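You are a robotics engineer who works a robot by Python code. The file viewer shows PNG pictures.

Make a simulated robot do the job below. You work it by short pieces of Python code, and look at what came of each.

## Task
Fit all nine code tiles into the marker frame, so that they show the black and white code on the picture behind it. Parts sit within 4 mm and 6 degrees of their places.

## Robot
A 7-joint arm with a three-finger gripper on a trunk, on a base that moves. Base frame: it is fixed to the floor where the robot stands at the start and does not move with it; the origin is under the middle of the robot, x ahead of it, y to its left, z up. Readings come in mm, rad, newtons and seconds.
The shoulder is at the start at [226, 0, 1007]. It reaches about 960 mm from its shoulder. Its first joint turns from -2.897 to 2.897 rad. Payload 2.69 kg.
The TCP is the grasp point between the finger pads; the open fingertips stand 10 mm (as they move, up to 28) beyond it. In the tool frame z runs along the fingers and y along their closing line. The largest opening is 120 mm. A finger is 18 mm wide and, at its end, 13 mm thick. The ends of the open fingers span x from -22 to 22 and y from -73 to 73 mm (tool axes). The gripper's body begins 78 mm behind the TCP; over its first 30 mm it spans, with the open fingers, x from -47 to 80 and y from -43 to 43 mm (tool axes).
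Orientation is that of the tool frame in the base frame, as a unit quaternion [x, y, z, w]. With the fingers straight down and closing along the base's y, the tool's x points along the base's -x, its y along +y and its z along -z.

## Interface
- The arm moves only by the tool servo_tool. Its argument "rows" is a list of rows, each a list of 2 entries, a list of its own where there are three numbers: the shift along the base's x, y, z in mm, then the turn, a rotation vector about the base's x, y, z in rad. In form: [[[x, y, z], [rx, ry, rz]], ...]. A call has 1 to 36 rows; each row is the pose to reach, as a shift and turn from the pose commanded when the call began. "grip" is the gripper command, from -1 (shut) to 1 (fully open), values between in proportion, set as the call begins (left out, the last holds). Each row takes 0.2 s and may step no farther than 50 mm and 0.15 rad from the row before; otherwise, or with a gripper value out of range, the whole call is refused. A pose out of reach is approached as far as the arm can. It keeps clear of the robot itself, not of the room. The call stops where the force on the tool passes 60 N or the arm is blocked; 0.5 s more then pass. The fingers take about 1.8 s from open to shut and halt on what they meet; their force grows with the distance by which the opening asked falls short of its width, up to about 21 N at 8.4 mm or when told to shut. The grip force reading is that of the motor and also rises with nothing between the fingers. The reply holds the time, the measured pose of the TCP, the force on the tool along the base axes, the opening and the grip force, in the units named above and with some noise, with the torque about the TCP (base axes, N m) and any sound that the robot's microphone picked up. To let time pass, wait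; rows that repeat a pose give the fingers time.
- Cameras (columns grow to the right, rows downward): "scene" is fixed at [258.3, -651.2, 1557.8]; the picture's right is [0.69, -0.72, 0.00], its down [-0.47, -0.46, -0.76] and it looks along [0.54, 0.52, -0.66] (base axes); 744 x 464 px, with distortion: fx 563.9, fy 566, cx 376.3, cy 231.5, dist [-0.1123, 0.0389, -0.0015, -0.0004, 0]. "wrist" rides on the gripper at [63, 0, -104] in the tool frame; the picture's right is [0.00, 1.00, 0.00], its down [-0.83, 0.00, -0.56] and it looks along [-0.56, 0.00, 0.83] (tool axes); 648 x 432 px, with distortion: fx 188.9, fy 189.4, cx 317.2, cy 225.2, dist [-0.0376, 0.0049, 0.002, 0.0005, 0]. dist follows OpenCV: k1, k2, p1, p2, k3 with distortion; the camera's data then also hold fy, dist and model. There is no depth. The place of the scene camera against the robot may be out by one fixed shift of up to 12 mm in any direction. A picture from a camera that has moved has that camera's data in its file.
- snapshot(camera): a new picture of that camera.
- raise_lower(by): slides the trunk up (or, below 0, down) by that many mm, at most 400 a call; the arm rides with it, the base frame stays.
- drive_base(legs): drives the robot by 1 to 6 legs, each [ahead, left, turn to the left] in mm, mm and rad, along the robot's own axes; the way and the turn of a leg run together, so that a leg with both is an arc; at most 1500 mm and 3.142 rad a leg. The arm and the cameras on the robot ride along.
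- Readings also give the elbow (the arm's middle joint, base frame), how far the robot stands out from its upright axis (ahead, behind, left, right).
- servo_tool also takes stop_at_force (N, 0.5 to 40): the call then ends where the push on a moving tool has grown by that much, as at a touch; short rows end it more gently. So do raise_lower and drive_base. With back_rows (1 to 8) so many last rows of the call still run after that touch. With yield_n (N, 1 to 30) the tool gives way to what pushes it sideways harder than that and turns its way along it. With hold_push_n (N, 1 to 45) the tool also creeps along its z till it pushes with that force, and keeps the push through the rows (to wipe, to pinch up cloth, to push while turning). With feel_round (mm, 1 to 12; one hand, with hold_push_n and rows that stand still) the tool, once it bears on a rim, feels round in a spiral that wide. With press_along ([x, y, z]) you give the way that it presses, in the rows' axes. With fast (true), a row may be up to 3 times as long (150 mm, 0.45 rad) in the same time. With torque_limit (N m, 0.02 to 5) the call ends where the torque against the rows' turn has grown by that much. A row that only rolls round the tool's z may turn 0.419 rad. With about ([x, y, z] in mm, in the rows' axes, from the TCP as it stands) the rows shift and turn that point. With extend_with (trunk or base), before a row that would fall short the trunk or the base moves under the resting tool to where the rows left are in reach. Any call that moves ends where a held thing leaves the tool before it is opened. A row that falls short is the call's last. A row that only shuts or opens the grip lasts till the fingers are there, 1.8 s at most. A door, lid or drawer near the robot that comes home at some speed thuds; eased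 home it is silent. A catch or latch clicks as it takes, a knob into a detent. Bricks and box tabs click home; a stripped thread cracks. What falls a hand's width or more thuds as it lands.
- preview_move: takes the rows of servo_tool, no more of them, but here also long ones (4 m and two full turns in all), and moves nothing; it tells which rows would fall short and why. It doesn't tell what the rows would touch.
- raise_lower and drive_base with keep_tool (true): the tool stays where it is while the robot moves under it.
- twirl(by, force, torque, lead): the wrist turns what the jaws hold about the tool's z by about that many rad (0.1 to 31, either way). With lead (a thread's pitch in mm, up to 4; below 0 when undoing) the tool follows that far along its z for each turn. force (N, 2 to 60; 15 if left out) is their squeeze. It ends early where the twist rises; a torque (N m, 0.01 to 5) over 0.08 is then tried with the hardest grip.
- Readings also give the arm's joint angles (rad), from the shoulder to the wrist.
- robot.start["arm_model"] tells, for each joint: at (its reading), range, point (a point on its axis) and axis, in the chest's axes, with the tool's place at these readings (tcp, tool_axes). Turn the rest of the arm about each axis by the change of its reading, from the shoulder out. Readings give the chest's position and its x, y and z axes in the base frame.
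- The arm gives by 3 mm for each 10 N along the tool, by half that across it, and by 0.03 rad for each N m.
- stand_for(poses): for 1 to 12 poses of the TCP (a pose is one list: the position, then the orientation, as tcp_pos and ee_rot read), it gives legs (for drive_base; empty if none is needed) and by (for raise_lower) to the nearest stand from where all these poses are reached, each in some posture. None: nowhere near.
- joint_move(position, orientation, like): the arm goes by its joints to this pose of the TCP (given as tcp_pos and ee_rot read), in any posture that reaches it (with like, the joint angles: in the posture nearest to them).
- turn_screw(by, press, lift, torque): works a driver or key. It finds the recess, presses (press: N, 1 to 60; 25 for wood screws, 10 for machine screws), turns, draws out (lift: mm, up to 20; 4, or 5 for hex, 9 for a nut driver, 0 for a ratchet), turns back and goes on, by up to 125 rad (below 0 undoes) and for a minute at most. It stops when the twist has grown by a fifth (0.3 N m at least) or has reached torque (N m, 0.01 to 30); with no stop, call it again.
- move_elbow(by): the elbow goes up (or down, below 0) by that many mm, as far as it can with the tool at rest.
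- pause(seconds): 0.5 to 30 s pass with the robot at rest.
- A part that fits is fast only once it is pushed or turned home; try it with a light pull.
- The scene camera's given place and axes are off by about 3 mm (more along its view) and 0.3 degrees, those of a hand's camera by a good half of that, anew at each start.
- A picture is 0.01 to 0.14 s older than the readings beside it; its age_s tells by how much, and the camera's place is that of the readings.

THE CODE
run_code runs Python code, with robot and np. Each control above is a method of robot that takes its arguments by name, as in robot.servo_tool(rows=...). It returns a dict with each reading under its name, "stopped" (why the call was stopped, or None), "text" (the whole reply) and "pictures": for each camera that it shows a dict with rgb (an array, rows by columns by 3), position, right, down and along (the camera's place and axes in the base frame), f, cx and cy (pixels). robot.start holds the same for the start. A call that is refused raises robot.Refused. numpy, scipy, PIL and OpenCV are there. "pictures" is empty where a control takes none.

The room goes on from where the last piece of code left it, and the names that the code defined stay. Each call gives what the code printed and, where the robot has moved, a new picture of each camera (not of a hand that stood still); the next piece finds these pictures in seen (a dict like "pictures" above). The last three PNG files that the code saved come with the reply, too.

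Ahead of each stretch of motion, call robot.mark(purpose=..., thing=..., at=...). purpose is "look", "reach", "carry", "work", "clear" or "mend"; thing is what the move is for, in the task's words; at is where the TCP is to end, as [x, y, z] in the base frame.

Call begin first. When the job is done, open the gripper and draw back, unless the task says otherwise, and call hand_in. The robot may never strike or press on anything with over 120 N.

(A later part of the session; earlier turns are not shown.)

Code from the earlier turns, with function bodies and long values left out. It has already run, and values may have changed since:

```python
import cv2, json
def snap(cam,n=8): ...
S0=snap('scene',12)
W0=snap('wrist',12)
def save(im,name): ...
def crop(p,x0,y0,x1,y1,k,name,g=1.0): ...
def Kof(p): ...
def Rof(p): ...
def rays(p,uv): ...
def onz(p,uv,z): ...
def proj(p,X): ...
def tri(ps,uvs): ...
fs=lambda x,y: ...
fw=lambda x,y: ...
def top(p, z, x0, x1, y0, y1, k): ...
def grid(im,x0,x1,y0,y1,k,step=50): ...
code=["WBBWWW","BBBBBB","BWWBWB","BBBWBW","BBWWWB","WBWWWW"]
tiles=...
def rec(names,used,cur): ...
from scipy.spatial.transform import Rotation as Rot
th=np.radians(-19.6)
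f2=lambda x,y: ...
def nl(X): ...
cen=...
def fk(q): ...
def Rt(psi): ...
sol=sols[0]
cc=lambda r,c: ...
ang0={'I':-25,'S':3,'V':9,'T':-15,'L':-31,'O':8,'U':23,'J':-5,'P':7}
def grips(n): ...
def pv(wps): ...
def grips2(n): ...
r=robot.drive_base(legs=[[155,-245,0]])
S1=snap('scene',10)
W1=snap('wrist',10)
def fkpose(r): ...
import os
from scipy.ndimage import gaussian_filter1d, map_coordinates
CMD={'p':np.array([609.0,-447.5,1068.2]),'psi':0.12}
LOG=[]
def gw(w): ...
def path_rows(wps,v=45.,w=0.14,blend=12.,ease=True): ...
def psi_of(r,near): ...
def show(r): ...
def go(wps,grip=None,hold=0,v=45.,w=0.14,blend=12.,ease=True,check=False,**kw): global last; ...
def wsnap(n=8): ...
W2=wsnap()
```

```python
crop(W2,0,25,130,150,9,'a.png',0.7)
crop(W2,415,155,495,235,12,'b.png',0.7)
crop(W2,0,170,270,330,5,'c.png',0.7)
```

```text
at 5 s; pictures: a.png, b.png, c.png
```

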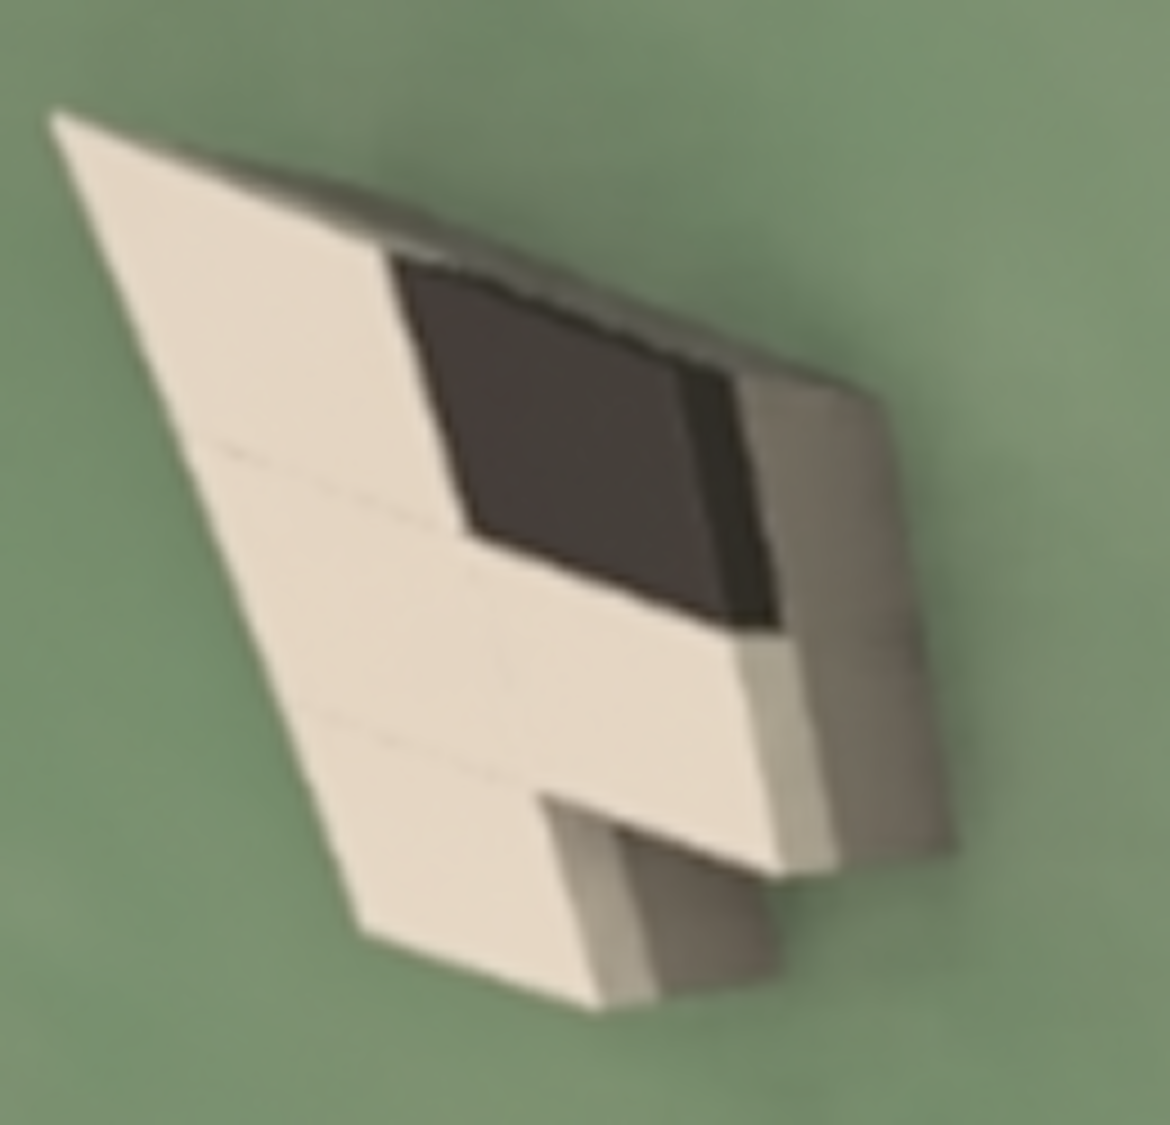

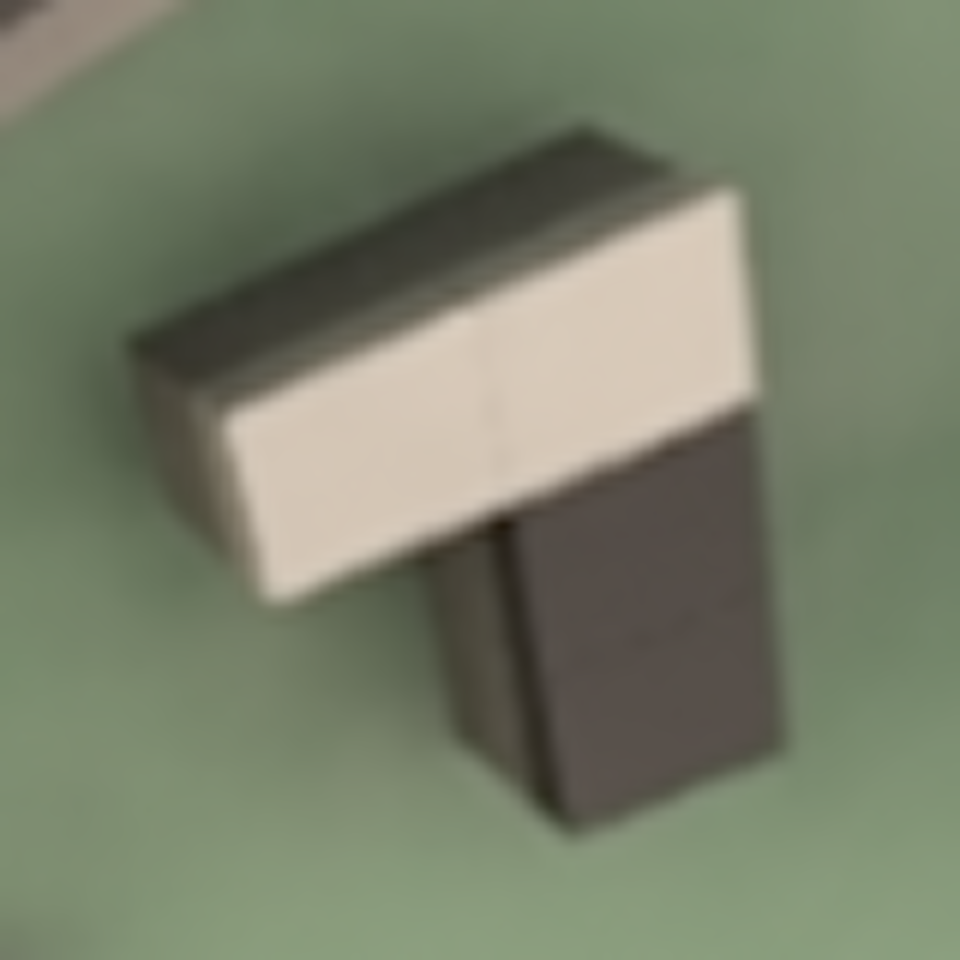

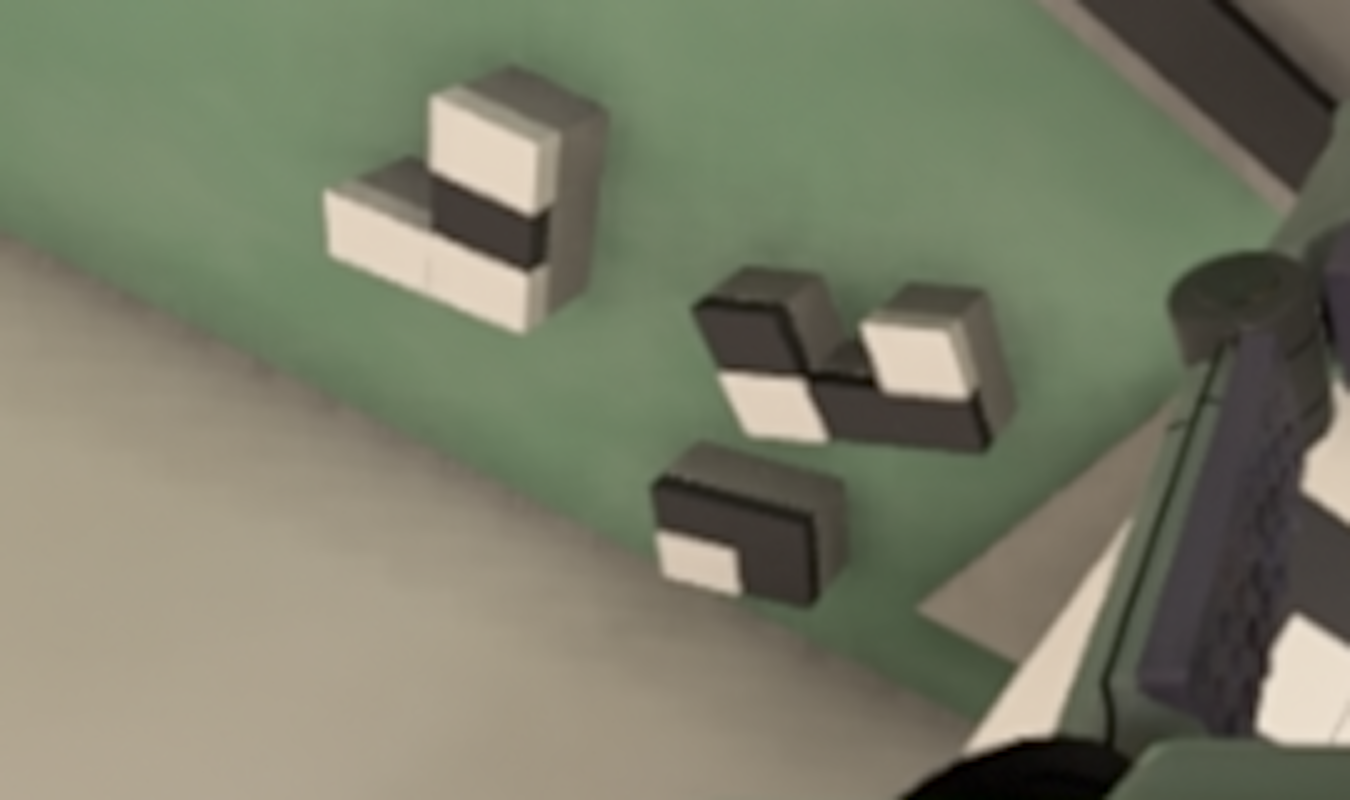

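```python
# ---- edge-model fit ----
TC={}
for n in tiles:
    cs=sorted(sol[n][3]); m=np.mean([(2.5-r,2.5-c) for r,c in cs],0)
    TC[n]=dict(cells=cs,m=m)
GN=['zt','pitch','ci','bi','H','ct','pt','rh','hin','hout','hpl']
PAR={'g':np.array([836,22,0.1,1.,22,6,3,8,67,89,100.]),'F':np.array([738,-297,th]),'mount':np.zeros(6),'scene':np.zeros(6),'bias':np.zeros(2)}
PRI={'g':(PAR['g'].copy(),np.array([20,2,2,2,5,3,3,5,5,5,5.])),'mount':(np.zeros(6),np.array([2,2,2.5,.004,.004,.004])),'scene':(np.zeros(6),np.array([7,7,7,.006,.006,.006])),'bias':(np.zeros(2),np.array([.5,.5]))}
for n in tiles: PAR[n+'0']=np.array([*cen[n],np.radians(ang0[n]-90*sol[n][0])],float)
def Rz(a): c,s=np.cos(a),np.sin(a); return np.array([[c,-s,0],[s,c,0],[0,0,1.]])
def geom(n,g):
    zt,p,ci,bi,H,ct,pt,rh,hin,hout,hpl=g; B=[];E=[]
    if n=='F':
        B.append(([-hpl,-hpl,0],[hpl,hpl,pt],5,5))
        for lo,hi in[([hin,-hout],[hout,hout]),([-hout,-hout],[-hin,hout]),([-hin,hin],[hin,hout]),([-hin,-hout],[hin,-hin])]: B.append(([*lo,pt],[*hi,pt+rh],6,6))
        for h,z in[(hin,pt),(hin,pt+rh),(hout,pt),(hout,pt+rh),(hpl,pt)]:
            c=[(h,h),(h,-h),(-h,-h),(-h,h)]
            for i in range(4): E.append(([*c[i],z],[*c[(i+1)%4],z],14))
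    else:
        cs=TC[n]['cells']
        for r,c in cs:
            a,b=(np.array([2.5-r,2.5-c])-TC[n]['m'])*p; wh=code[r][c]=='W'
            o=[(r-1,c) not in cs,(r+1,c) not in cs,(r,c-1) not in cs,(r,c+1) not in cs]
            for ins,z0,z1,ct_,cs_ in[(ci,H-ct,H,1 if wh else 2,3 if wh else 2),(bi,0,H-ct,4,4)]:
                x1,x0,y1,y0=a+p/2-ins*o[0],a-p/2+ins*o[1],b+p/2-ins*o[2],b-p/2+ins*o[3]
                B.append(([x0,y0,z0],[x1,y1,z1],ct_,cs_))
                for k,(u,v) in enumerate([((x1,y0),(x1,y1)),((x0,y0),(x0,y1)),((x0,y1),(x1,y1)),((x0,y0),(x1,y0))]):
                    if o[k]:
                        E.append(([*u,z0],[*v,z0],4))
                        if ct_!=4: E.append(([*u,z1],[*v,z1],4))
                    elif ct_==1: E.append(([*u,z1],[*v,z1],4))
    X=[];T=[]
    for u,v,k in E:
        u=np.array(u,float);v=np.array(v,float)
        for t in (np.arange(k)+1)/(k+1): X.append(u+(v-u)*t);T.append((v-u)/np.linalg.norm(v-u))
    return B,np.array(X),np.array(T)
LIN={}
for n in list(tiles)+['F']:
    g0=PAR['g'].copy();_,X0,T0=geom(n,g0)
    J=np.stack([geom(n,g0+np.eye(len(g0))[i])[1]-X0 for i in range(len(g0))],-1);LIN[n]=(X0-J@g0,J,T0)
rv=lambda v:cv2.Rodrigues(np.array(v,float))[0]
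ca=np.arctan2(.5563,.831); RC0=np.array([[0,1,0],[-np.cos(ca),0,-np.sin(ca)],[-np.sin(ca),0,np.cos(ca)]]); PC0=np.array([63.,0,-104])
VIEWS={}
def addview(k,p,objs,wrist=True):
    v=dict(p=p,objs=dict(objs),wrist=wrist,k=k);VIEWS[k]=v
    if wrist:
        r=p['r'];Rm=Rof(p).T@RC0;pm=p['position']-Rm@PC0
        v['R']=Rot.concatenate([Rot.from_matrix(Rm),Rot.from_quat(r['ee_rot'])]).mean().as_matrix();v['t']=(pm+r['tcp_pos'])/2;v['w']=r['gripper_width']
        PAR['v'+k]=np.zeros(6);PRI['v'+k]=(np.zeros(6),np.array([.5,.5,.5,.002,.002,.002]))
    im=p['rgb'];v['lum']=im.mean(2);v['grn']=(im[...,1]-im[...,0])
def toolpose(v,P): d=P['v'+v['k']]; return rv(d[3:])@v['R'],v['t']+d[:3]
def camof(v,P=None):
    P=P or PAR;p=v['p'];q={k:p[k] for k in('f','fy','cx','cy','dist','rgb')}
    if v['wrist']:
        R,t=toolpose(v,P);m=P['mount'];Rc=(R@rv(m[3:])@RC0.T).T;q['position']=t+R@(PC0+m[:3])
    else:
        m=P['scene'];Rc=(rv(m[3:])@Rof(p).T).T;q['position']=p['position']+m[:3]
    q['right'],q['down'],q['along']=Rc;return q
def objpose(key,v,P):
    x=P[key];g=P['g']
    if key=='F' or key[1]=='0': return Rz(x[2]),np.array([x[0],x[1],g[0]])
    if key[1]=='h':
        R,t=toolpose(v,P);R=R@np.diag([-1.,1,-1]);return R@rv([x[4],x[5],0])@Rz(x[2]),t+R@np.array([x[0],x[1],x[3]])
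    RF,tF=objpose('F',v,P);m=TC[key[0]]['m']*g[1]
    if len(x)==6: return RF@rv([x[4],x[5],0])@Rz(x[2]),tF+RF@np.array([m[0]+x[0],m[1]+x[1],g[6]+x[3]])
    return RF@Rz(x[2]),tF+RF@np.array([m[0]+x[0],m[1]+x[1],g[6]])
TIP=lambda w:28.
def cast(v,cam,uv):
    d=rays(cam,uv);o=cam['position'];best=np.full(len(d),1e9);cl=np.zeros(len(d),int)
    L=[(objpose(key,v,PAR),geom(n,PAR['g'])[0]) for n,key in v['objs'].items()]
    if v['wrist']:
        h=v['w']/2;e=TIP(v['w'])
        L.append((toolpose(v,PAR),[([-11,-h-16,-15],[11,-h+1.5,e+1],9,9),([-24,h-1.5,-15],[24,h+16,e+1],9,9),([-13,-h-24,-80],[13,-min(h,20)+2,-2],9,9),([-26,min(h,20)-2,-80],[26,h+24,-2],9,9)]))
    for (R,t),B in L:
        ol=R.T@(o-t);inv=1/(d@R+1e-12)
        lo=np.min([b[0] for b in B],0);hi=np.max([b[1] for b in B],0);a=(lo-ol)*inv;b=(hi-ol)*inv
        I=np.where(np.minimum(a,b).max(1)<=np.maximum(a,b).min(1))[0];inv=inv[I]
        for lo,hi,c1,c2 in B:
            a=(np.array(lo)-ol)*inv;b=(np.array(hi)-ol)*inv;mn=np.minimum(a,b);t0=mn.max(1);t1=np.maximum(a,b).min(1)
            ok=(t0<=t1)&(t0>0)&(t0<best[I]);best[I[ok]]=t0[ok];cl[I[ok]]=np.where(mn[ok].argmax(1)==2,c1,c2)
    if v['wrist']: cl[uv[:,1]>314]=9
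    for (x0,y0,x1,y1) in v.get('mask',[]): cl[(uv[:,0]>x0)&(uv[:,0]<x1)&(uv[:,1]>y0)&(uv[:,1]<y1)]=9
    return cl,best
LUM={0:90,1:200,2:35,3:110,4:65,5:130,6:40}
WT={(0,1):1,(1,2):1.3,(1,3):.7,(1,4):.7,(1,5):1,(1,6):1,(0,2):1,(2,5):1,(5,6):1,(0,4):.4,(0,5):.4,(4,5):.5,(2,4):.4,(2,3):.6}
def measure(v,rng=2.,clean=2.0):
    cam=camof(v);obs={};Hh,Ww=v['lum'].shape
    for n,key in v['objs'].items():
        R,t=objpose(key,v,PAR);A,J,T=LIN[n];X=(A+J@PAR['g'])@R.T+t;T=T@R.T
        c=(X-cam['position'])@Rof(cam).T;u=proj(cam,X);tg=proj(cam,X+T)-u;sc=np.linalg.norm(tg,axis=1);tg/=sc[:,None];nr=np.c_[-tg[:,1],tg[:,0]]
        I=np.where((c[:,2]>20)&(np.hypot(c[:,0],c[:,1])<2.3*c[:,2])&(u[:,0]>6)&(u[:,0]<Ww-7)&(u[:,1]>6)&(u[:,1]<Hh-7))[0]
        if not len(I): continue
        ss=np.array([-clean-1,-clean,-clean/2,-.15,.15,clean/2,clean,clean+1])
        cl,dp=cast(v,cam,(u[I,None]+nr[I,None]*ss[None,:,None]).reshape(-1,2));cl=cl.reshape(len(I),-1);dp=dp.reshape(len(I),-1)
        out=[]
        for i,c_,d_ in zip(I,cl,dp):
            a,b=c_[3],c_[4];pr=(min(a,b),max(a,b))
            if 9 in c_ or pr not in WT or (c_[1:4]!=a).any() or (c_[4:7]!=b).any(): continue
            if np.abs(d_[3:5]-np.linalg.norm(X[i]-cam['position'])).min()>1.0: continue
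            s=np.arange(-rng-3,rng+3.01,.1);tt=np.linspace(-1,1,5)*min(2.,1.5*sc[i])
            pts=u[i]+s[:,None,None]*nr[i]+tt[None,:,None]*tg[i]
            if pr in((0,4),(0,5)): ch='grn';sg=1 if b==0 else -1
            else: ch='lum';sg=np.sign(LUM[b]-LUM[a])
            if ch+'s' not in v:
                from scipy.ndimage import spline_filter; v[ch+'s']=spline_filter(v[ch])
            pf=map_coordinates(v[ch+'s'],[pts[...,1],pts[...,0]],order=3,prefilter=False,mode='mirror').mean(1)
            gr=sg*gaussian_filter1d(pf,5,order=1)*10
            pk=[j for j in range(30,len(s)-30) if gr[j]>=gr[j-1] and gr[j]>gr[j+1] and gr[j]>(3 if ch=='grn' else max(4,.1*abs(LUM[a]-LUM[b])))]
            if not pk: continue
            j=max(pk,key=lambda j:gr[j]*np.exp(-.5*(s[j]/rng)**2));ds=s[j]+.05*(gr[j-1]-gr[j+1])/(gr[j-1]-2*gr[j]+gr[j+1])
            con=0 if ch=='grn' else (pf[j+20]-pf[j-20])/(pf[j+20]+pf[j-20])
            out.append((i,*(u[i]+ds*nr[i]),*nr[i],con,WT[pr]))
        if out: obs[n]=np.array(out)
    v['obs']=obs
def resid(v,P,split=False):
    cam=camof(v,P);o={}
    for n,ob in v['obs'].items():
        R,t=objpose(v['objs'][n],v,P);A,J,_=LIN[n];i=ob[:,0].astype(int)
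        u=proj(cam,(A[i]+J[i]@P['g'])@R.T+t)
        o[n]=(((u-ob[:,1:3])*ob[:,3:5]).sum(1)-P['bias'][int(v['wrist'])]*ob[:,5])*ob[:,6]/.2
    return o if split else (np.concatenate(list(o.values())) if o else np.zeros(0))
def solve(vk,keys,it=4,c=1.5):
    idx={};N=0
    for k in keys: idx[k]=np.arange(N,N+len(PAR[k]));N+=len(PAR[k])
    for _ in range(it):
        A=np.eye(N)*1e-3;b=np.zeros(N)
        for k in keys:
            if k in PRI: m,s=PRI[k];A[idx[k],idx[k]]+=1/s**2;b[idx[k]]+=(PAR[k]-m)/s**2
            else: A[idx[k],idx[k]]+=np.array([.02,.02,50])
        for kv in vk:
            v=VIEWS[kv];r0=resid(v,PAR);w=1/(1+(r0/c)**2)
            ks=[k for k in keys if k in v['objs'].values() or k in('g','bias','v'+kv,'mount' if v['wrist'] else 'scene')]
            if not ks or not len(r0): continue
            J=[]
            for k in ks:
                for j in range(len(PAR[k])):
                    P=dict(PAR);P[k]=PAR[k].copy();P[k][j]+=1e-4;J.append((resid(v,P)-r0)/1e-4)
            J=np.array(J);ii=np.concatenate([idx[k] for k in ks]);A[np.ix_(ii,ii)]+=(J*w)@J.T;b[ii]+=(J*w)@r0
        d=-np.linalg.solve(A,b)
        for k in keys: PAR[k]=PAR[k]+d[idx[k]]
    sd=np.sqrt(np.diag(np.linalg.inv(A)));return {k:sd[idx[k]] for k in keys}
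def fit(vk,keys,sched=((4,8),(2.5,4),(1.5,1.5))):
    for rng,c in sched:
        for k in vk: measure(VIEWS[k],rng)
        sd=solve(vk,keys,3,c)
    return sd
def report(vk):
    for k in vk: print(k,{n:(len(r),round(float(np.median(np.abs(r))*.2),2)) for n,r in resid(VIEWS[k],PAR,True).items()})
def overlay(k,box,z,name,gam=.7):
    v=VIEWS[k];x0,y0,x1,y1=box;cam=camof(v)
    im=cv2.resize(v['p']['rgb'][y0:y1,x0:x1].astype(np.float32),None,fx=z,fy=z,interpolation=cv2.INTER_CUBIC);im=(255*(np.clip(im,0,255)/255)**gam).astype(np.uint8)
    for n,ob in v['obs'].items():
        R,t=objpose(v['objs'][n],v,PAR);A,J,_=LIN[n];i=ob[:,0].astype(int);u=proj(cam,(A[i]+J[i]@PAR['g'])@R.T+t)
        for a,b in zip(u,ob[:,1:3]):
            cv2.circle(im,tuple(((b-[x0,y0]+.5)*z).astype(int).tolist()),2,(255,0,0),-1);cv2.circle(im,tuple(((a-[x0,y0]+.5)*z).astype(int).tolist()),2,(0,255,255),-1)
    save(im,name)
np.set_printoptions(suppress=True,precision=3,linewidth=160)
STATE={n:n+'0' for n in tiles};STATE['F']='F'
W0['r']=robot.start;W1['r']=r
addview('S0',S0,STATE,False);addview('W0',W0,STATE);addview('W1',W1,STATE);addview('W2',W2,STATE)
import time;t0=time.time()
fit(['S0'],list(STATE.values()))
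vk=list(VIEWS);sd=fit(vk,list(PAR),((5,10),(4,6),(2.5,3),(1.5,1.5),(1.5,1.5)))
report(vk);print(time.time()-t0)
for k in PAR: print(k,PAR[k],sd[k])
overlay('W2',(0,0,520,320),3,'a.png');overlay('S0',(300,170,630,400),4,'b.png')
```

```text
S0 {'I': (42, 0.04), 'S': (60, 0.04), 'V': (40, 0.05), 'T': (51, 0.04), 'L': (40, 0.06), 'O': (40, 0.04), 'U': (64, 0.05), 'J': (48, 0.03), 'P': (44, 0.04), 'F': (139, 0.05)}
W0 {'V': (3, 0.1), 'T': (34, 0.05), 'F': (61, 0.07)}
W1 {'L': (25, 0.03), 'O': (37, 0.05), 'U': (46, 0.07), 'J': (45, 0.07), 'P': (23, 0.08), 'F': (14, 0.06)}
W2 {'T': (23, 0.04), 'L': (51, 0.03), 'O': (55, 0.03), 'U': (74, 0.05), 'J': (64, 0.04), 'P': (38, 0.05), 'F': (119, 0.04)}
8.163129568099976
g [849.961  22.029   0.3     0.301  19.543   5.474   6.229   7.917  66.389  88.174  99.685] [2.451 0.062 0.045 0.166 0.218 0.129 0.255 0.212 0.159 0.206 0.246]
F [ 731.256 -293.995   -0.354] [1.126 1.105 0.002]
mount [ 0.072  0.453  0.411 -0.001 -0.002 -0.   ] [1.09  1.134 2.323 0.001 0.001 0.002]
scene [-5.824  6.291  1.399 -0.002  0.002 -0.001] [1.673 1.737 2.573 0.001 0.001 0.002]
bias [0.241 0.443] [0.022 0.021]
I0 [886.56  -26.6    -5.131] [1.289 1.165 0.007]
S0 [819.826  -7.824  -3.07 ] [1.205 1.114 0.007]
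V0 [ 790.503 -102.576   -1.409] [1.144 1.069 0.008]
T0 [ 862.02  -143.847   -1.851] [1.229 1.116 0.005]
L0 [ 692.822 -107.382   -2.097] [1.04  1.01  0.003]
O0 [1023.788 -408.661   -4.591] [1.593 1.478 0.005]
U0 [ 935.756 -384.362   -1.174] [1.43  1.356 0.003]
J0 [ 929.671 -476.18    -3.234] [1.495 1.463 0.003]
P0 [ 800.32  -496.892   -3.01 ] [1.36  1.392 0.003]
vW0 [-0.027 -0.056 -0.018 -0.001 -0.002 -0.001] [0.445 0.454 0.459 0.002 0.001 0.001]
vW1 [ 0.16   0.135  0.375  0.001 -0.001  0.   ] [0.422 0.434 0.39  0.001 0.001 0.001]
vW2 [-0.097 -0.112 -0.373  0.     0.002  0.   ] [0.445 0.447 0.381 0.001 0.001 0.001]
at 5 s; pictures: a.png, b.png
```

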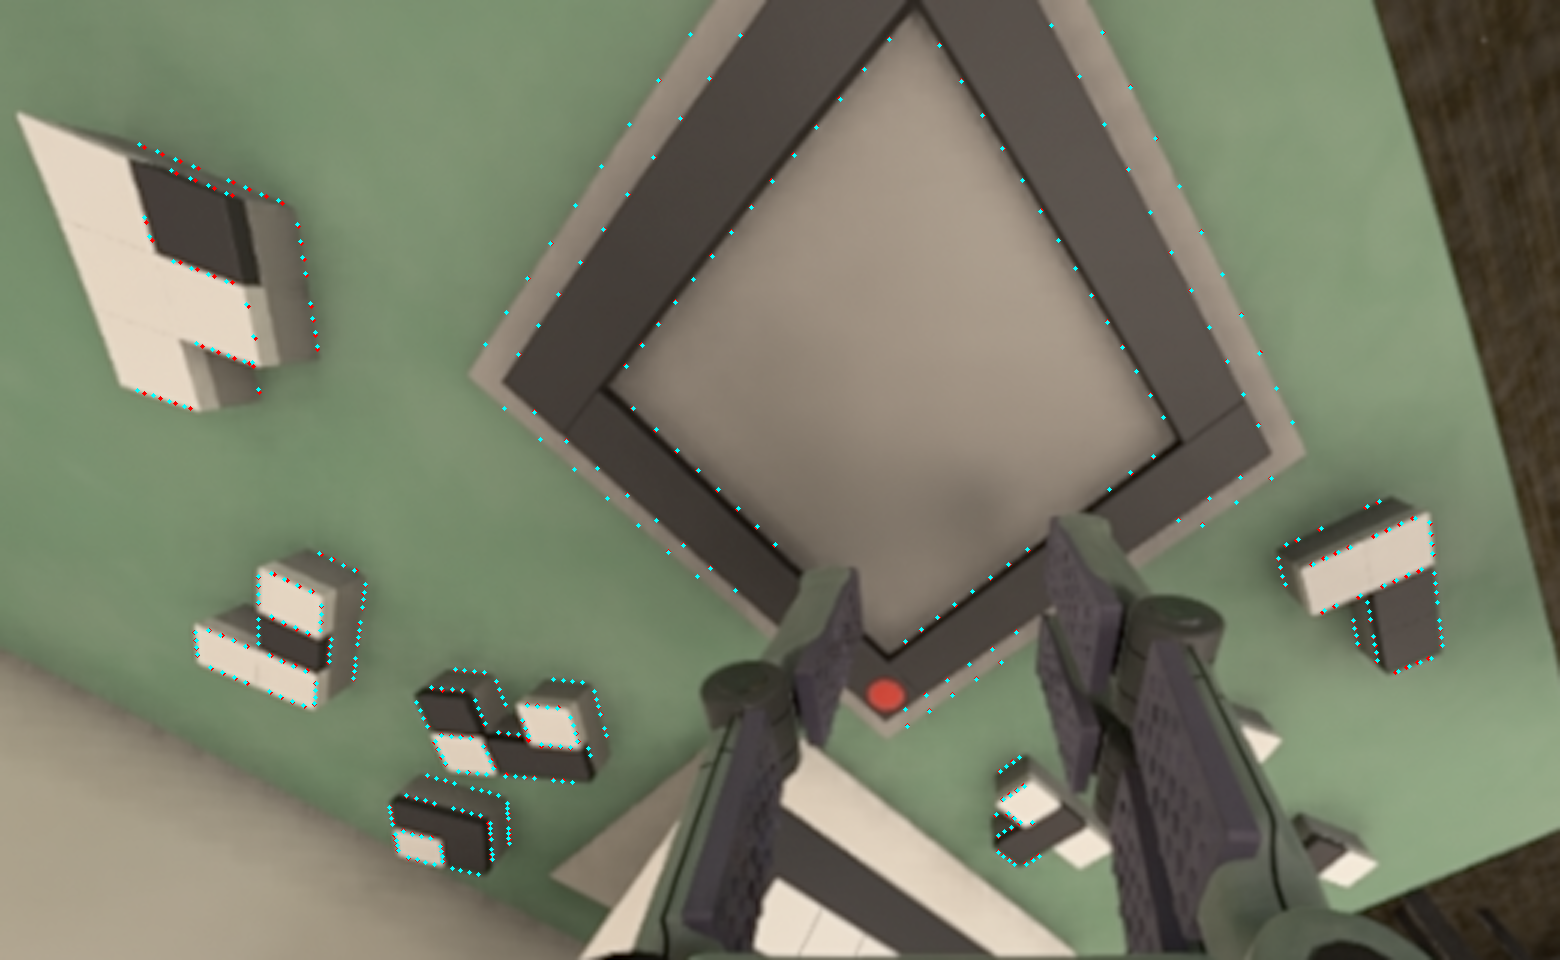

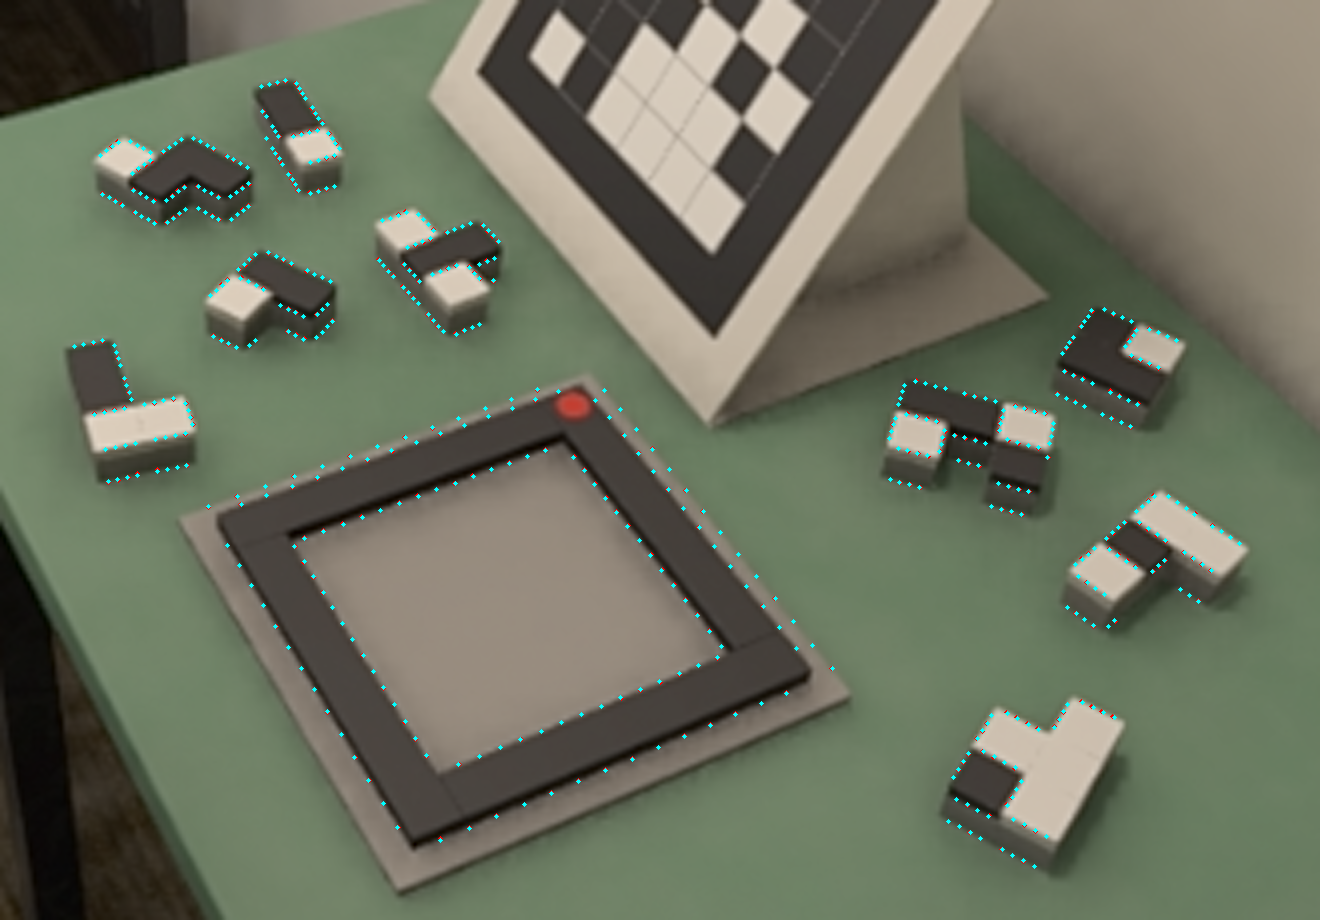

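```python
def toolcam():
    m=PAR['mount'];Rc=(rv(m[3:])@RC0.T).T;q={k:W0[k] for k in('f','fy','cx','cy','dist')};q['position']=PC0+m[:3];q['right'],q['down'],q['along']=Rc;return q
def onx(uv,x):
    c=toolcam();d=rays(c,uv)[0];return c['position']+d*(x-c['position'][0])/d[0]
print(onx((284.6,189.2),9),onx((350.3,172.0),22),onx((226,200.5),9),onx((414.5,181.5),22))
# grips: centre (frame coords), tool yaw steps m
GR={'I':dict(ctr=(-33,55),m=0,pk=65,w=22),'V':dict(ctr=(-55,10),m=1,pk=9,w=22),'T':dict(ctr=(12,11),m=2,pk=75,w=22),'U':dict(ctr=(54,44),m=2,pk=113,w=44),
    'S':dict(ctr=(55,-12),m=3,pk=93,w=22),'P':dict(ctr=(-22,-34),m=3,pk=97,w=44),'J':dict(ctr=(-33,-54),m=1,pk=265,w=66),'L':dict(ctr=(31,-55),m=2,pk=59,w=22),'O':dict(ctr=(22,-22),m=0,pk=98,w=44)}
def pickpose(n):
    g=GR[n];x=PAR[n+'0'];d=np.r_[np.array(g['ctr'])-TC[n]['m']*22,0]
    a=np.degrees(x[2])+90*g['m'];return x[:2]+(Rz(x[2])@d)[:2],g['pk']+(a-g['pk']+180)%360-180
xy,a=pickpose('I');print(xy,a)
robot.mark(purpose="reach",thing="straight code tile",at=[*map(float,xy),888])
go([((*xy,945),a),((*xy,918),a)],check=True)
W3=wsnap();addview('W3',W3,STATE)
fit(['W3'],['vW3']);vk=list(VIEWS);sd=fit(vk,list(PAR),((2.5,3),(1.5,1.5),(1.5,1.5)));report(vk)
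for k in ['g','F','mount','scene','bias','I0','vW3']: print(k,PAR[k],sd[k])
print(pickpose('I'))
crop(W3,200,60,480,280,5,'a.png',.7)
```

```text
[  9.    -22.806  23.218] [22.    23.01  21.889] [  9.    -58.257   5.538] [22.    59.568  4.981]
[886.56 -26.6 ] 66.0062944609279
t 6.9 tcp [888.0, -26.7, 916.6] psi 66.33 z-axis [-0.001 -0.003] cmd [886.6 -26.6 918. ] 66.01 F [0.5, -0.8, 0.5] M [0.03, 0.01, 0.0] w 45.6 gf 0.0 stop None
   q [-1.189, 1.805, 1.44, 1.524, 1.34, 1.71, 1.623] elbow [543.9, 69.4, 1093.2] chest [281.8, -244.3, 1005.9] ["joints allow a turn about the tool's z of: [1.396, -4.712]"]
S0 {'I': (41, 0.04), 'S': (60, 0.04), 'V': (40, 0.06), 'T': (56, 0.03), 'L': (40, 0.06), 'O': (40, 0.04), 'U': (63, 0.05), 'J': (48, 0.03), 'P': (44, 0.04), 'F': (139, 0.04)}
W0 {'T': (33, 0.06), 'F': (61, 0.07)}
W1 {'L': (27, 0.02), 'O': (37, 0.05), 'U': (42, 0.07), 'J': (45, 0.08), 'P': (23, 0.08), 'F': (15, 0.06)}
W2 {'T': (23, 0.04), 'L': (50, 0.03), 'O': (55, 0.04), 'U': (74, 0.05), 'J': (64, 0.04), 'P': (62, 0.03), 'F': (120, 0.05)}
W3 {'I': (32, 0.07), 'S': (26, 0.04), 'V': (21, 0.02), 'T': (24, 0.05), 'L': (6, 0.02)}
g [850.066  22.044   0.302   0.321  19.538   5.463   6.167   7.905  66.405  88.184  99.695] [2.407 0.054 0.032 0.097 0.155 0.102 0.209 0.209 0.145 0.187 0.226]
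F [ 730.67  -294.094   -0.354] [0.936 0.931 0.002]
mount [ 0.813  0.312  0.373 -0.001 -0.002 -0.001] [0.873 0.969 2.322 0.001 0.001 0.002]
scene [-6.935  6.314  0.984 -0.002  0.001 -0.001] [1.484 1.583 2.537 0.    0.001 0.002]
bias [0.244 0.425] [0.022 0.02 ]
I0 [886.048 -26.694  -5.134] [0.997 0.892 0.003]
vW3 [ 0.133 -0.164  0.066  0.    -0.    -0.   ] [0.447 0.446 0.333 0.002 0.002 0.001]
(array([886.048, -26.694]), np.float64(65.83904433251348))
at 7 s; pictures: scene, wrist, a.png
```

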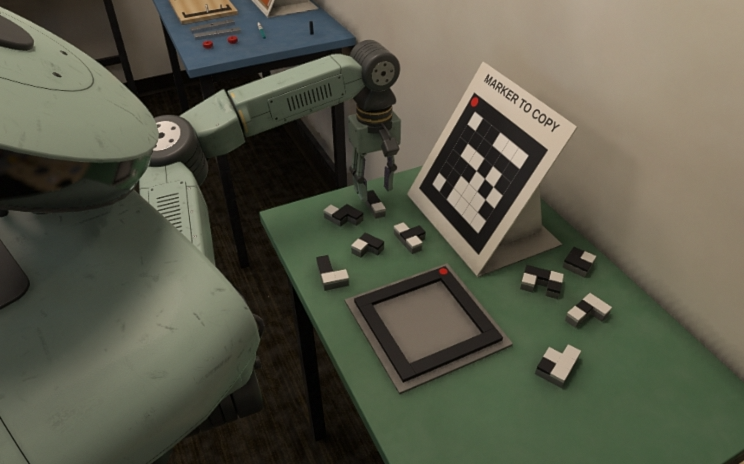

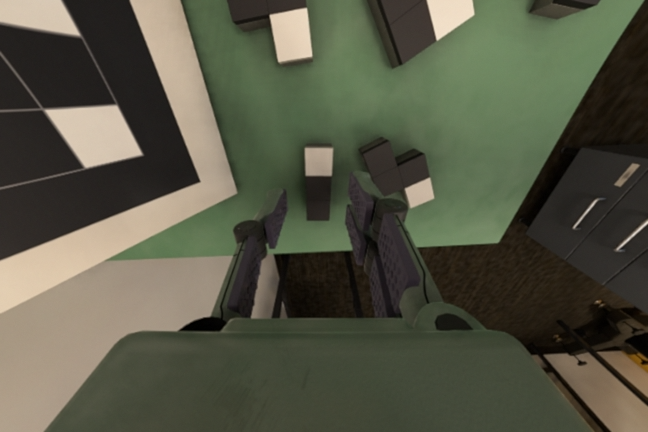

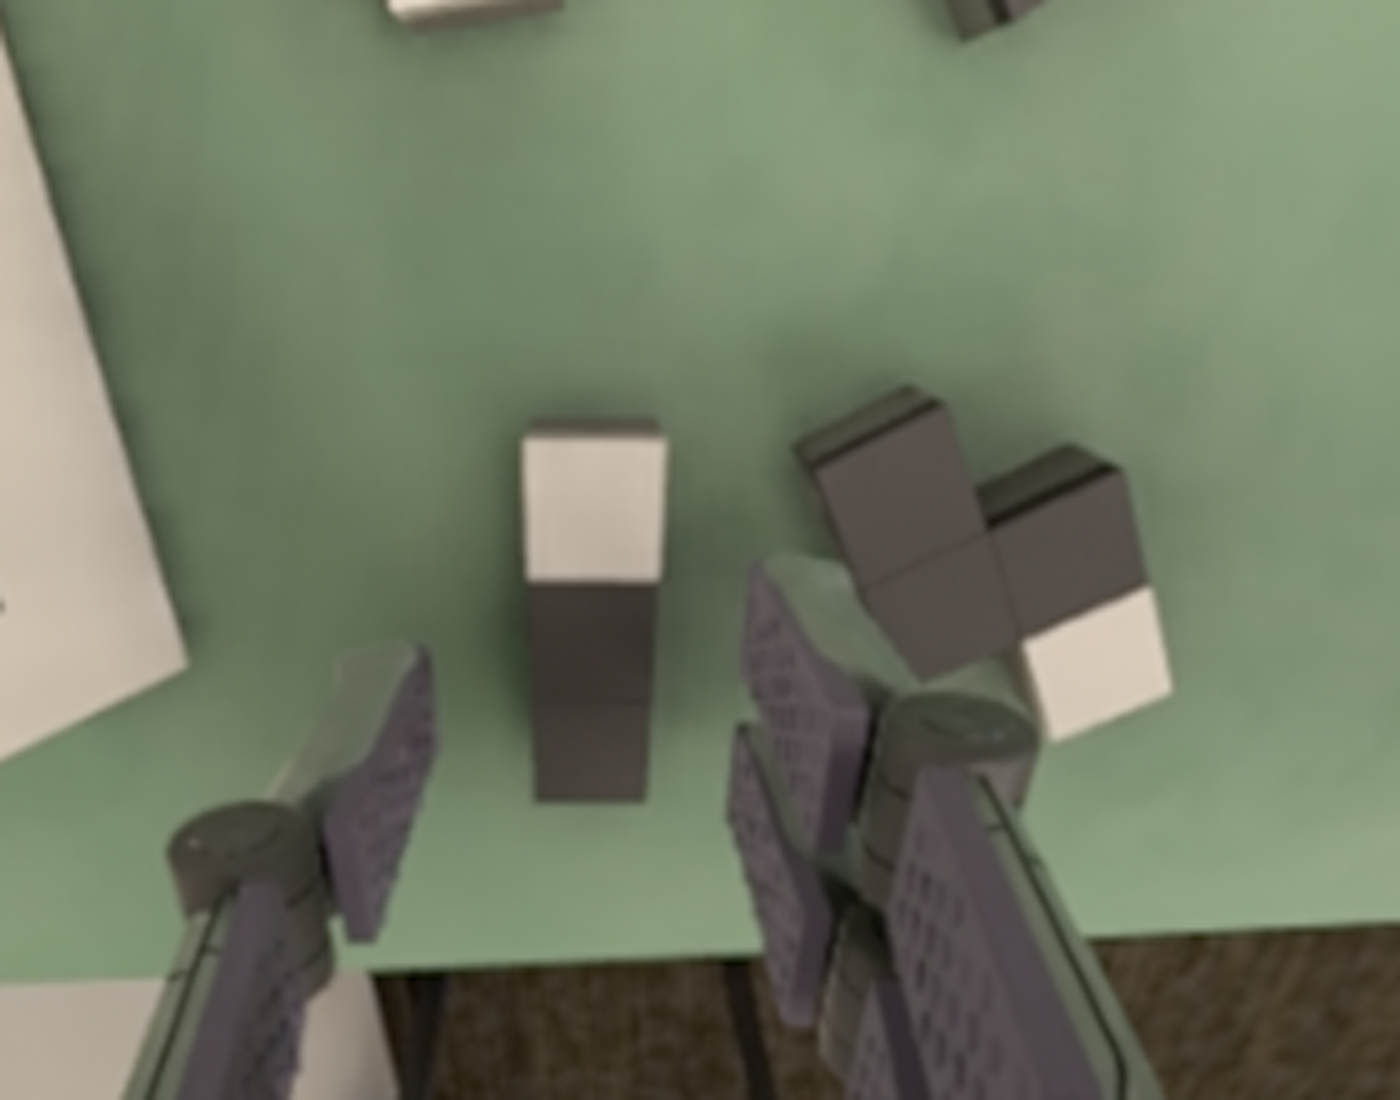

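```python
S3=snap('scene',8)
def drawtips(S,vk,name,e,z=14):
    cam=camof(VIEWS['S0']);v=VIEWS[vk];R,t=toolpose(v,PAR);h=v['w']/2
    pts=[[x,s*y,e] for s,xs in[(-1,(-9,9)),(1,(-22,-4,4,22))] for x in xs for y in(h,h+13)]
    u=proj(cam,np.array(pts)@R.T+t);x0,y0=(u.min(0)-[14,25]).astype(int);x1,y1=(u.max(0)+14).astype(int)
    im=cv2.resize(S['rgb'][y0:y1,x0:x1],None,fx=z,fy=z,interpolation=cv2.INTER_CUBIC);im=(255*(np.clip(im,0,255)/255)**.55).astype(np.uint8)
    for a in u: cv2.circle(im,tuple(((a-[x0,y0]+.5)*z).astype(int).tolist()),3,(255,0,0),-1)
    save(im,name)
drawtips(S3,'W3','a.png',27.2);drawtips(S1,'W1','b.png',10,8);drawtips(S0,'W0','c.png',10,8)
```

```text
at 7 s; pictures: a.png, b.png, c.png
```

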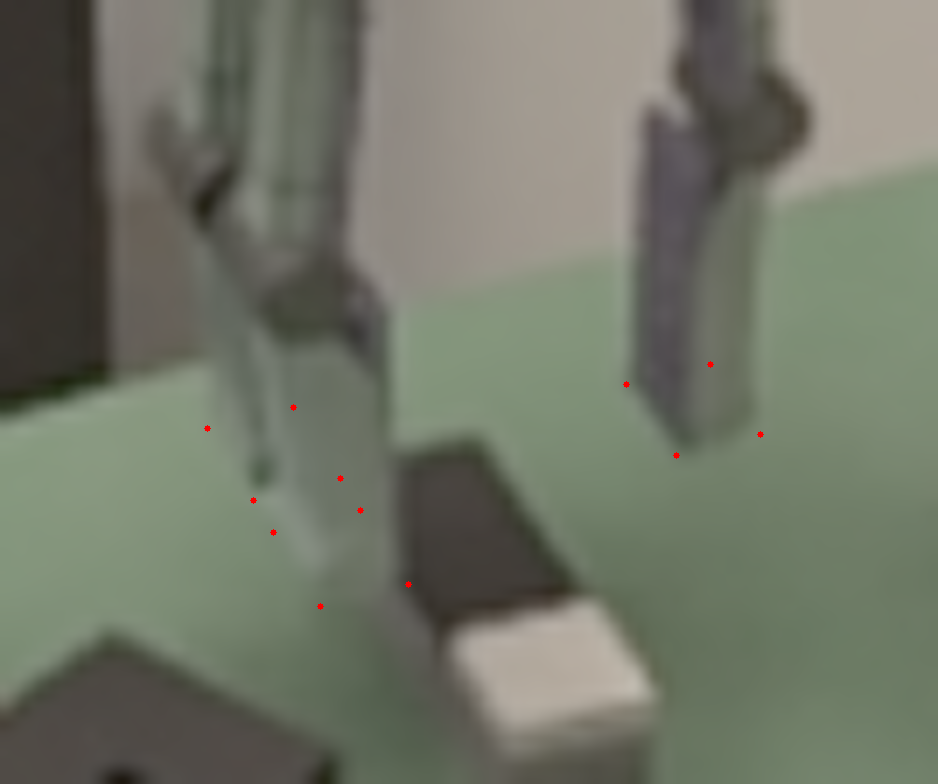

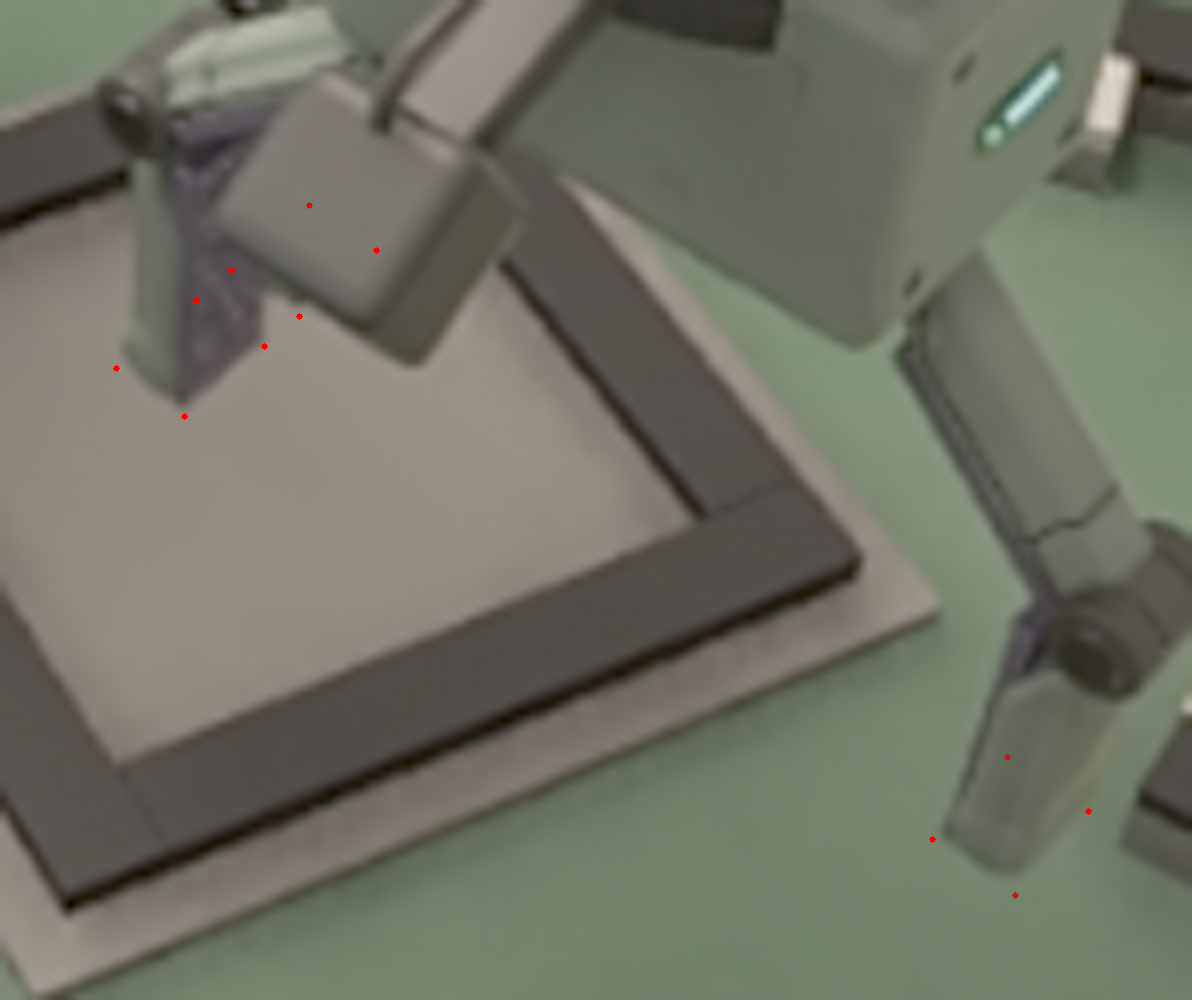

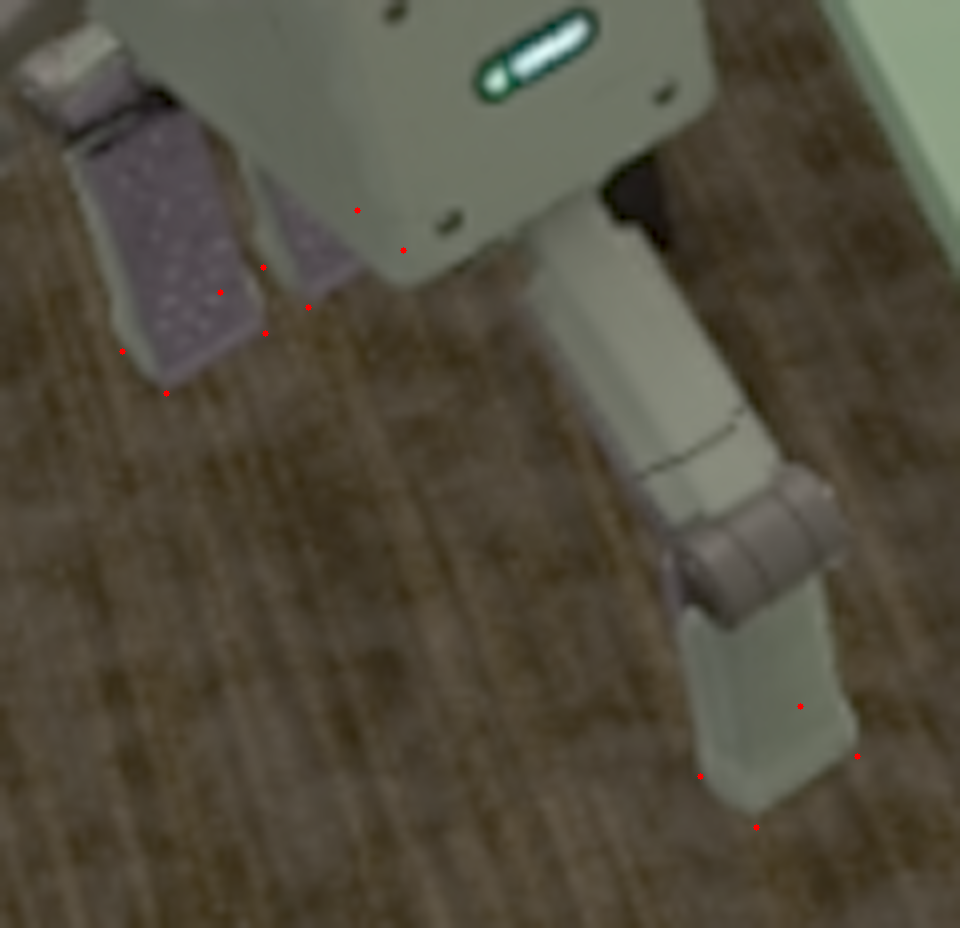

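```python
def actual(k):
    R,t=toolpose(VIEWS[k],PAR);a=np.degrees(np.arctan2(-R[1,0],-R[0,0]));c=VIEWS[k]['p']['cmd'][1]
    return t+R@np.array([0,0,25.])+[0,0,25.],c+(a-c+180)%360-180
def offs(k):
    t,a=actual(k);c=VIEWS[k]['p']['cmd'];return t-c[0],a-c[1]
print(offs('W2'),offs('W3'))
NV=[3]
def look(keys=(),sched=((3,6),(2,3),(1.5,1.5),(1.2,1.5)),n=8):
    NV[0]+=1;k='W%d'%NV[0];addview(k,wsnap(n),STATE);sd=fit([k],['v'+k,*keys],sched);report([k])
    for q in keys: print('  ',q,PAR[q],'sd',sd[q])
    print('   offs',offs(k),'v',PAR['v'+k]);return k
def sethold(n,ztcp):
    g=GR[n];d=Rz(-np.pi/2*g['m'])@np.r_[TC[n]['m']*22-np.array(g['ctr']),0]
    PAR[n+'h']=np.array([d[0],d[1],-np.pi/2*g['m'],PAR['g'][0]-ztcp,0,0]);PRI[n+'h']=(PAR[n+'h'].copy(),np.array([3,3,.05,.6,.01,.01]));STATE[n]=n+'h'
def grasp(n,k,z,wopen):
    xy,a=pickpose(n);o,oa=offs(k)
    go([(np.array([*xy,z])-o,a-oa)],grip=gw(wopen),v=14)
    go([(CMD['p'],CMD['psi'])],grip=gw(GR[n]['w']-8))
    sethold(n,z)
grasp('I','W3',886.5,32)
k=look(['Ih'])
overlay(k,(200,60,480,280),5,'a.png')
```

```text
(array([ 1.36 , -0.333, -0.436]), np.float64(-0.023244573884113606)) (array([ 0.869, -0.133, -1.002]), np.float64(0.3474936025824604))
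t 8.1 tcp [885.2, -25.1, 886.3] psi 65.66 z-axis [0. 0.] cmd [885.2 -26.6 887.5] 65.49 F [-0.4, 0.3, -0.1] M [-0.02, -0.02, -0.02] w 31.4 gf 0.1 stop None
   q [-1.203, 1.766, 1.471, 1.564, 1.374, 1.67, 1.618] elbow [541.6, 73.5, 1078.2] chest [281.8, -244.2, 1005.9] ["joints allow a turn about the tool's z of: [1.396, -4.712]"]
t 9.4 tcp [885.2, -25.1, 886.2] psi 65.66 z-axis [-0.001 -0.003] cmd [885.2 -26.6 887.5] 65.49 F [-0.2, -0.1, -0.3] M [0.01, -0.03, 0.02] w 21.8 gf 16.4 stop None
   q [-1.203, 1.766, 1.473, 1.562, 1.374, 1.67, 1.618] elbow [541.6, 73.5, 1078.2] chest [281.8, -244.2, 1005.9] ['mean force: [0.17, -0.19, -0.07]', "joints allow a turn about the tool's z of: [1.396, -4.712]"]
W4 {'I': (20, 0.03), 'S': (31, 0.05), 'V': (11, 0.04), 'T': (13, 0.08)}
   Ih [  0.32    0.191   0.003 -36.508   0.001  -0.003] sd [0.194 0.336 0.009 0.282 0.01  0.004]
   offs (array([ 0.311, -0.084, -0.938]), np.float64(0.35961416905155374)) v [ 0.354 -0.246  0.044  0.001  0.001  0.001]
at 9 s; pictures: scene, wrist, a.png
```

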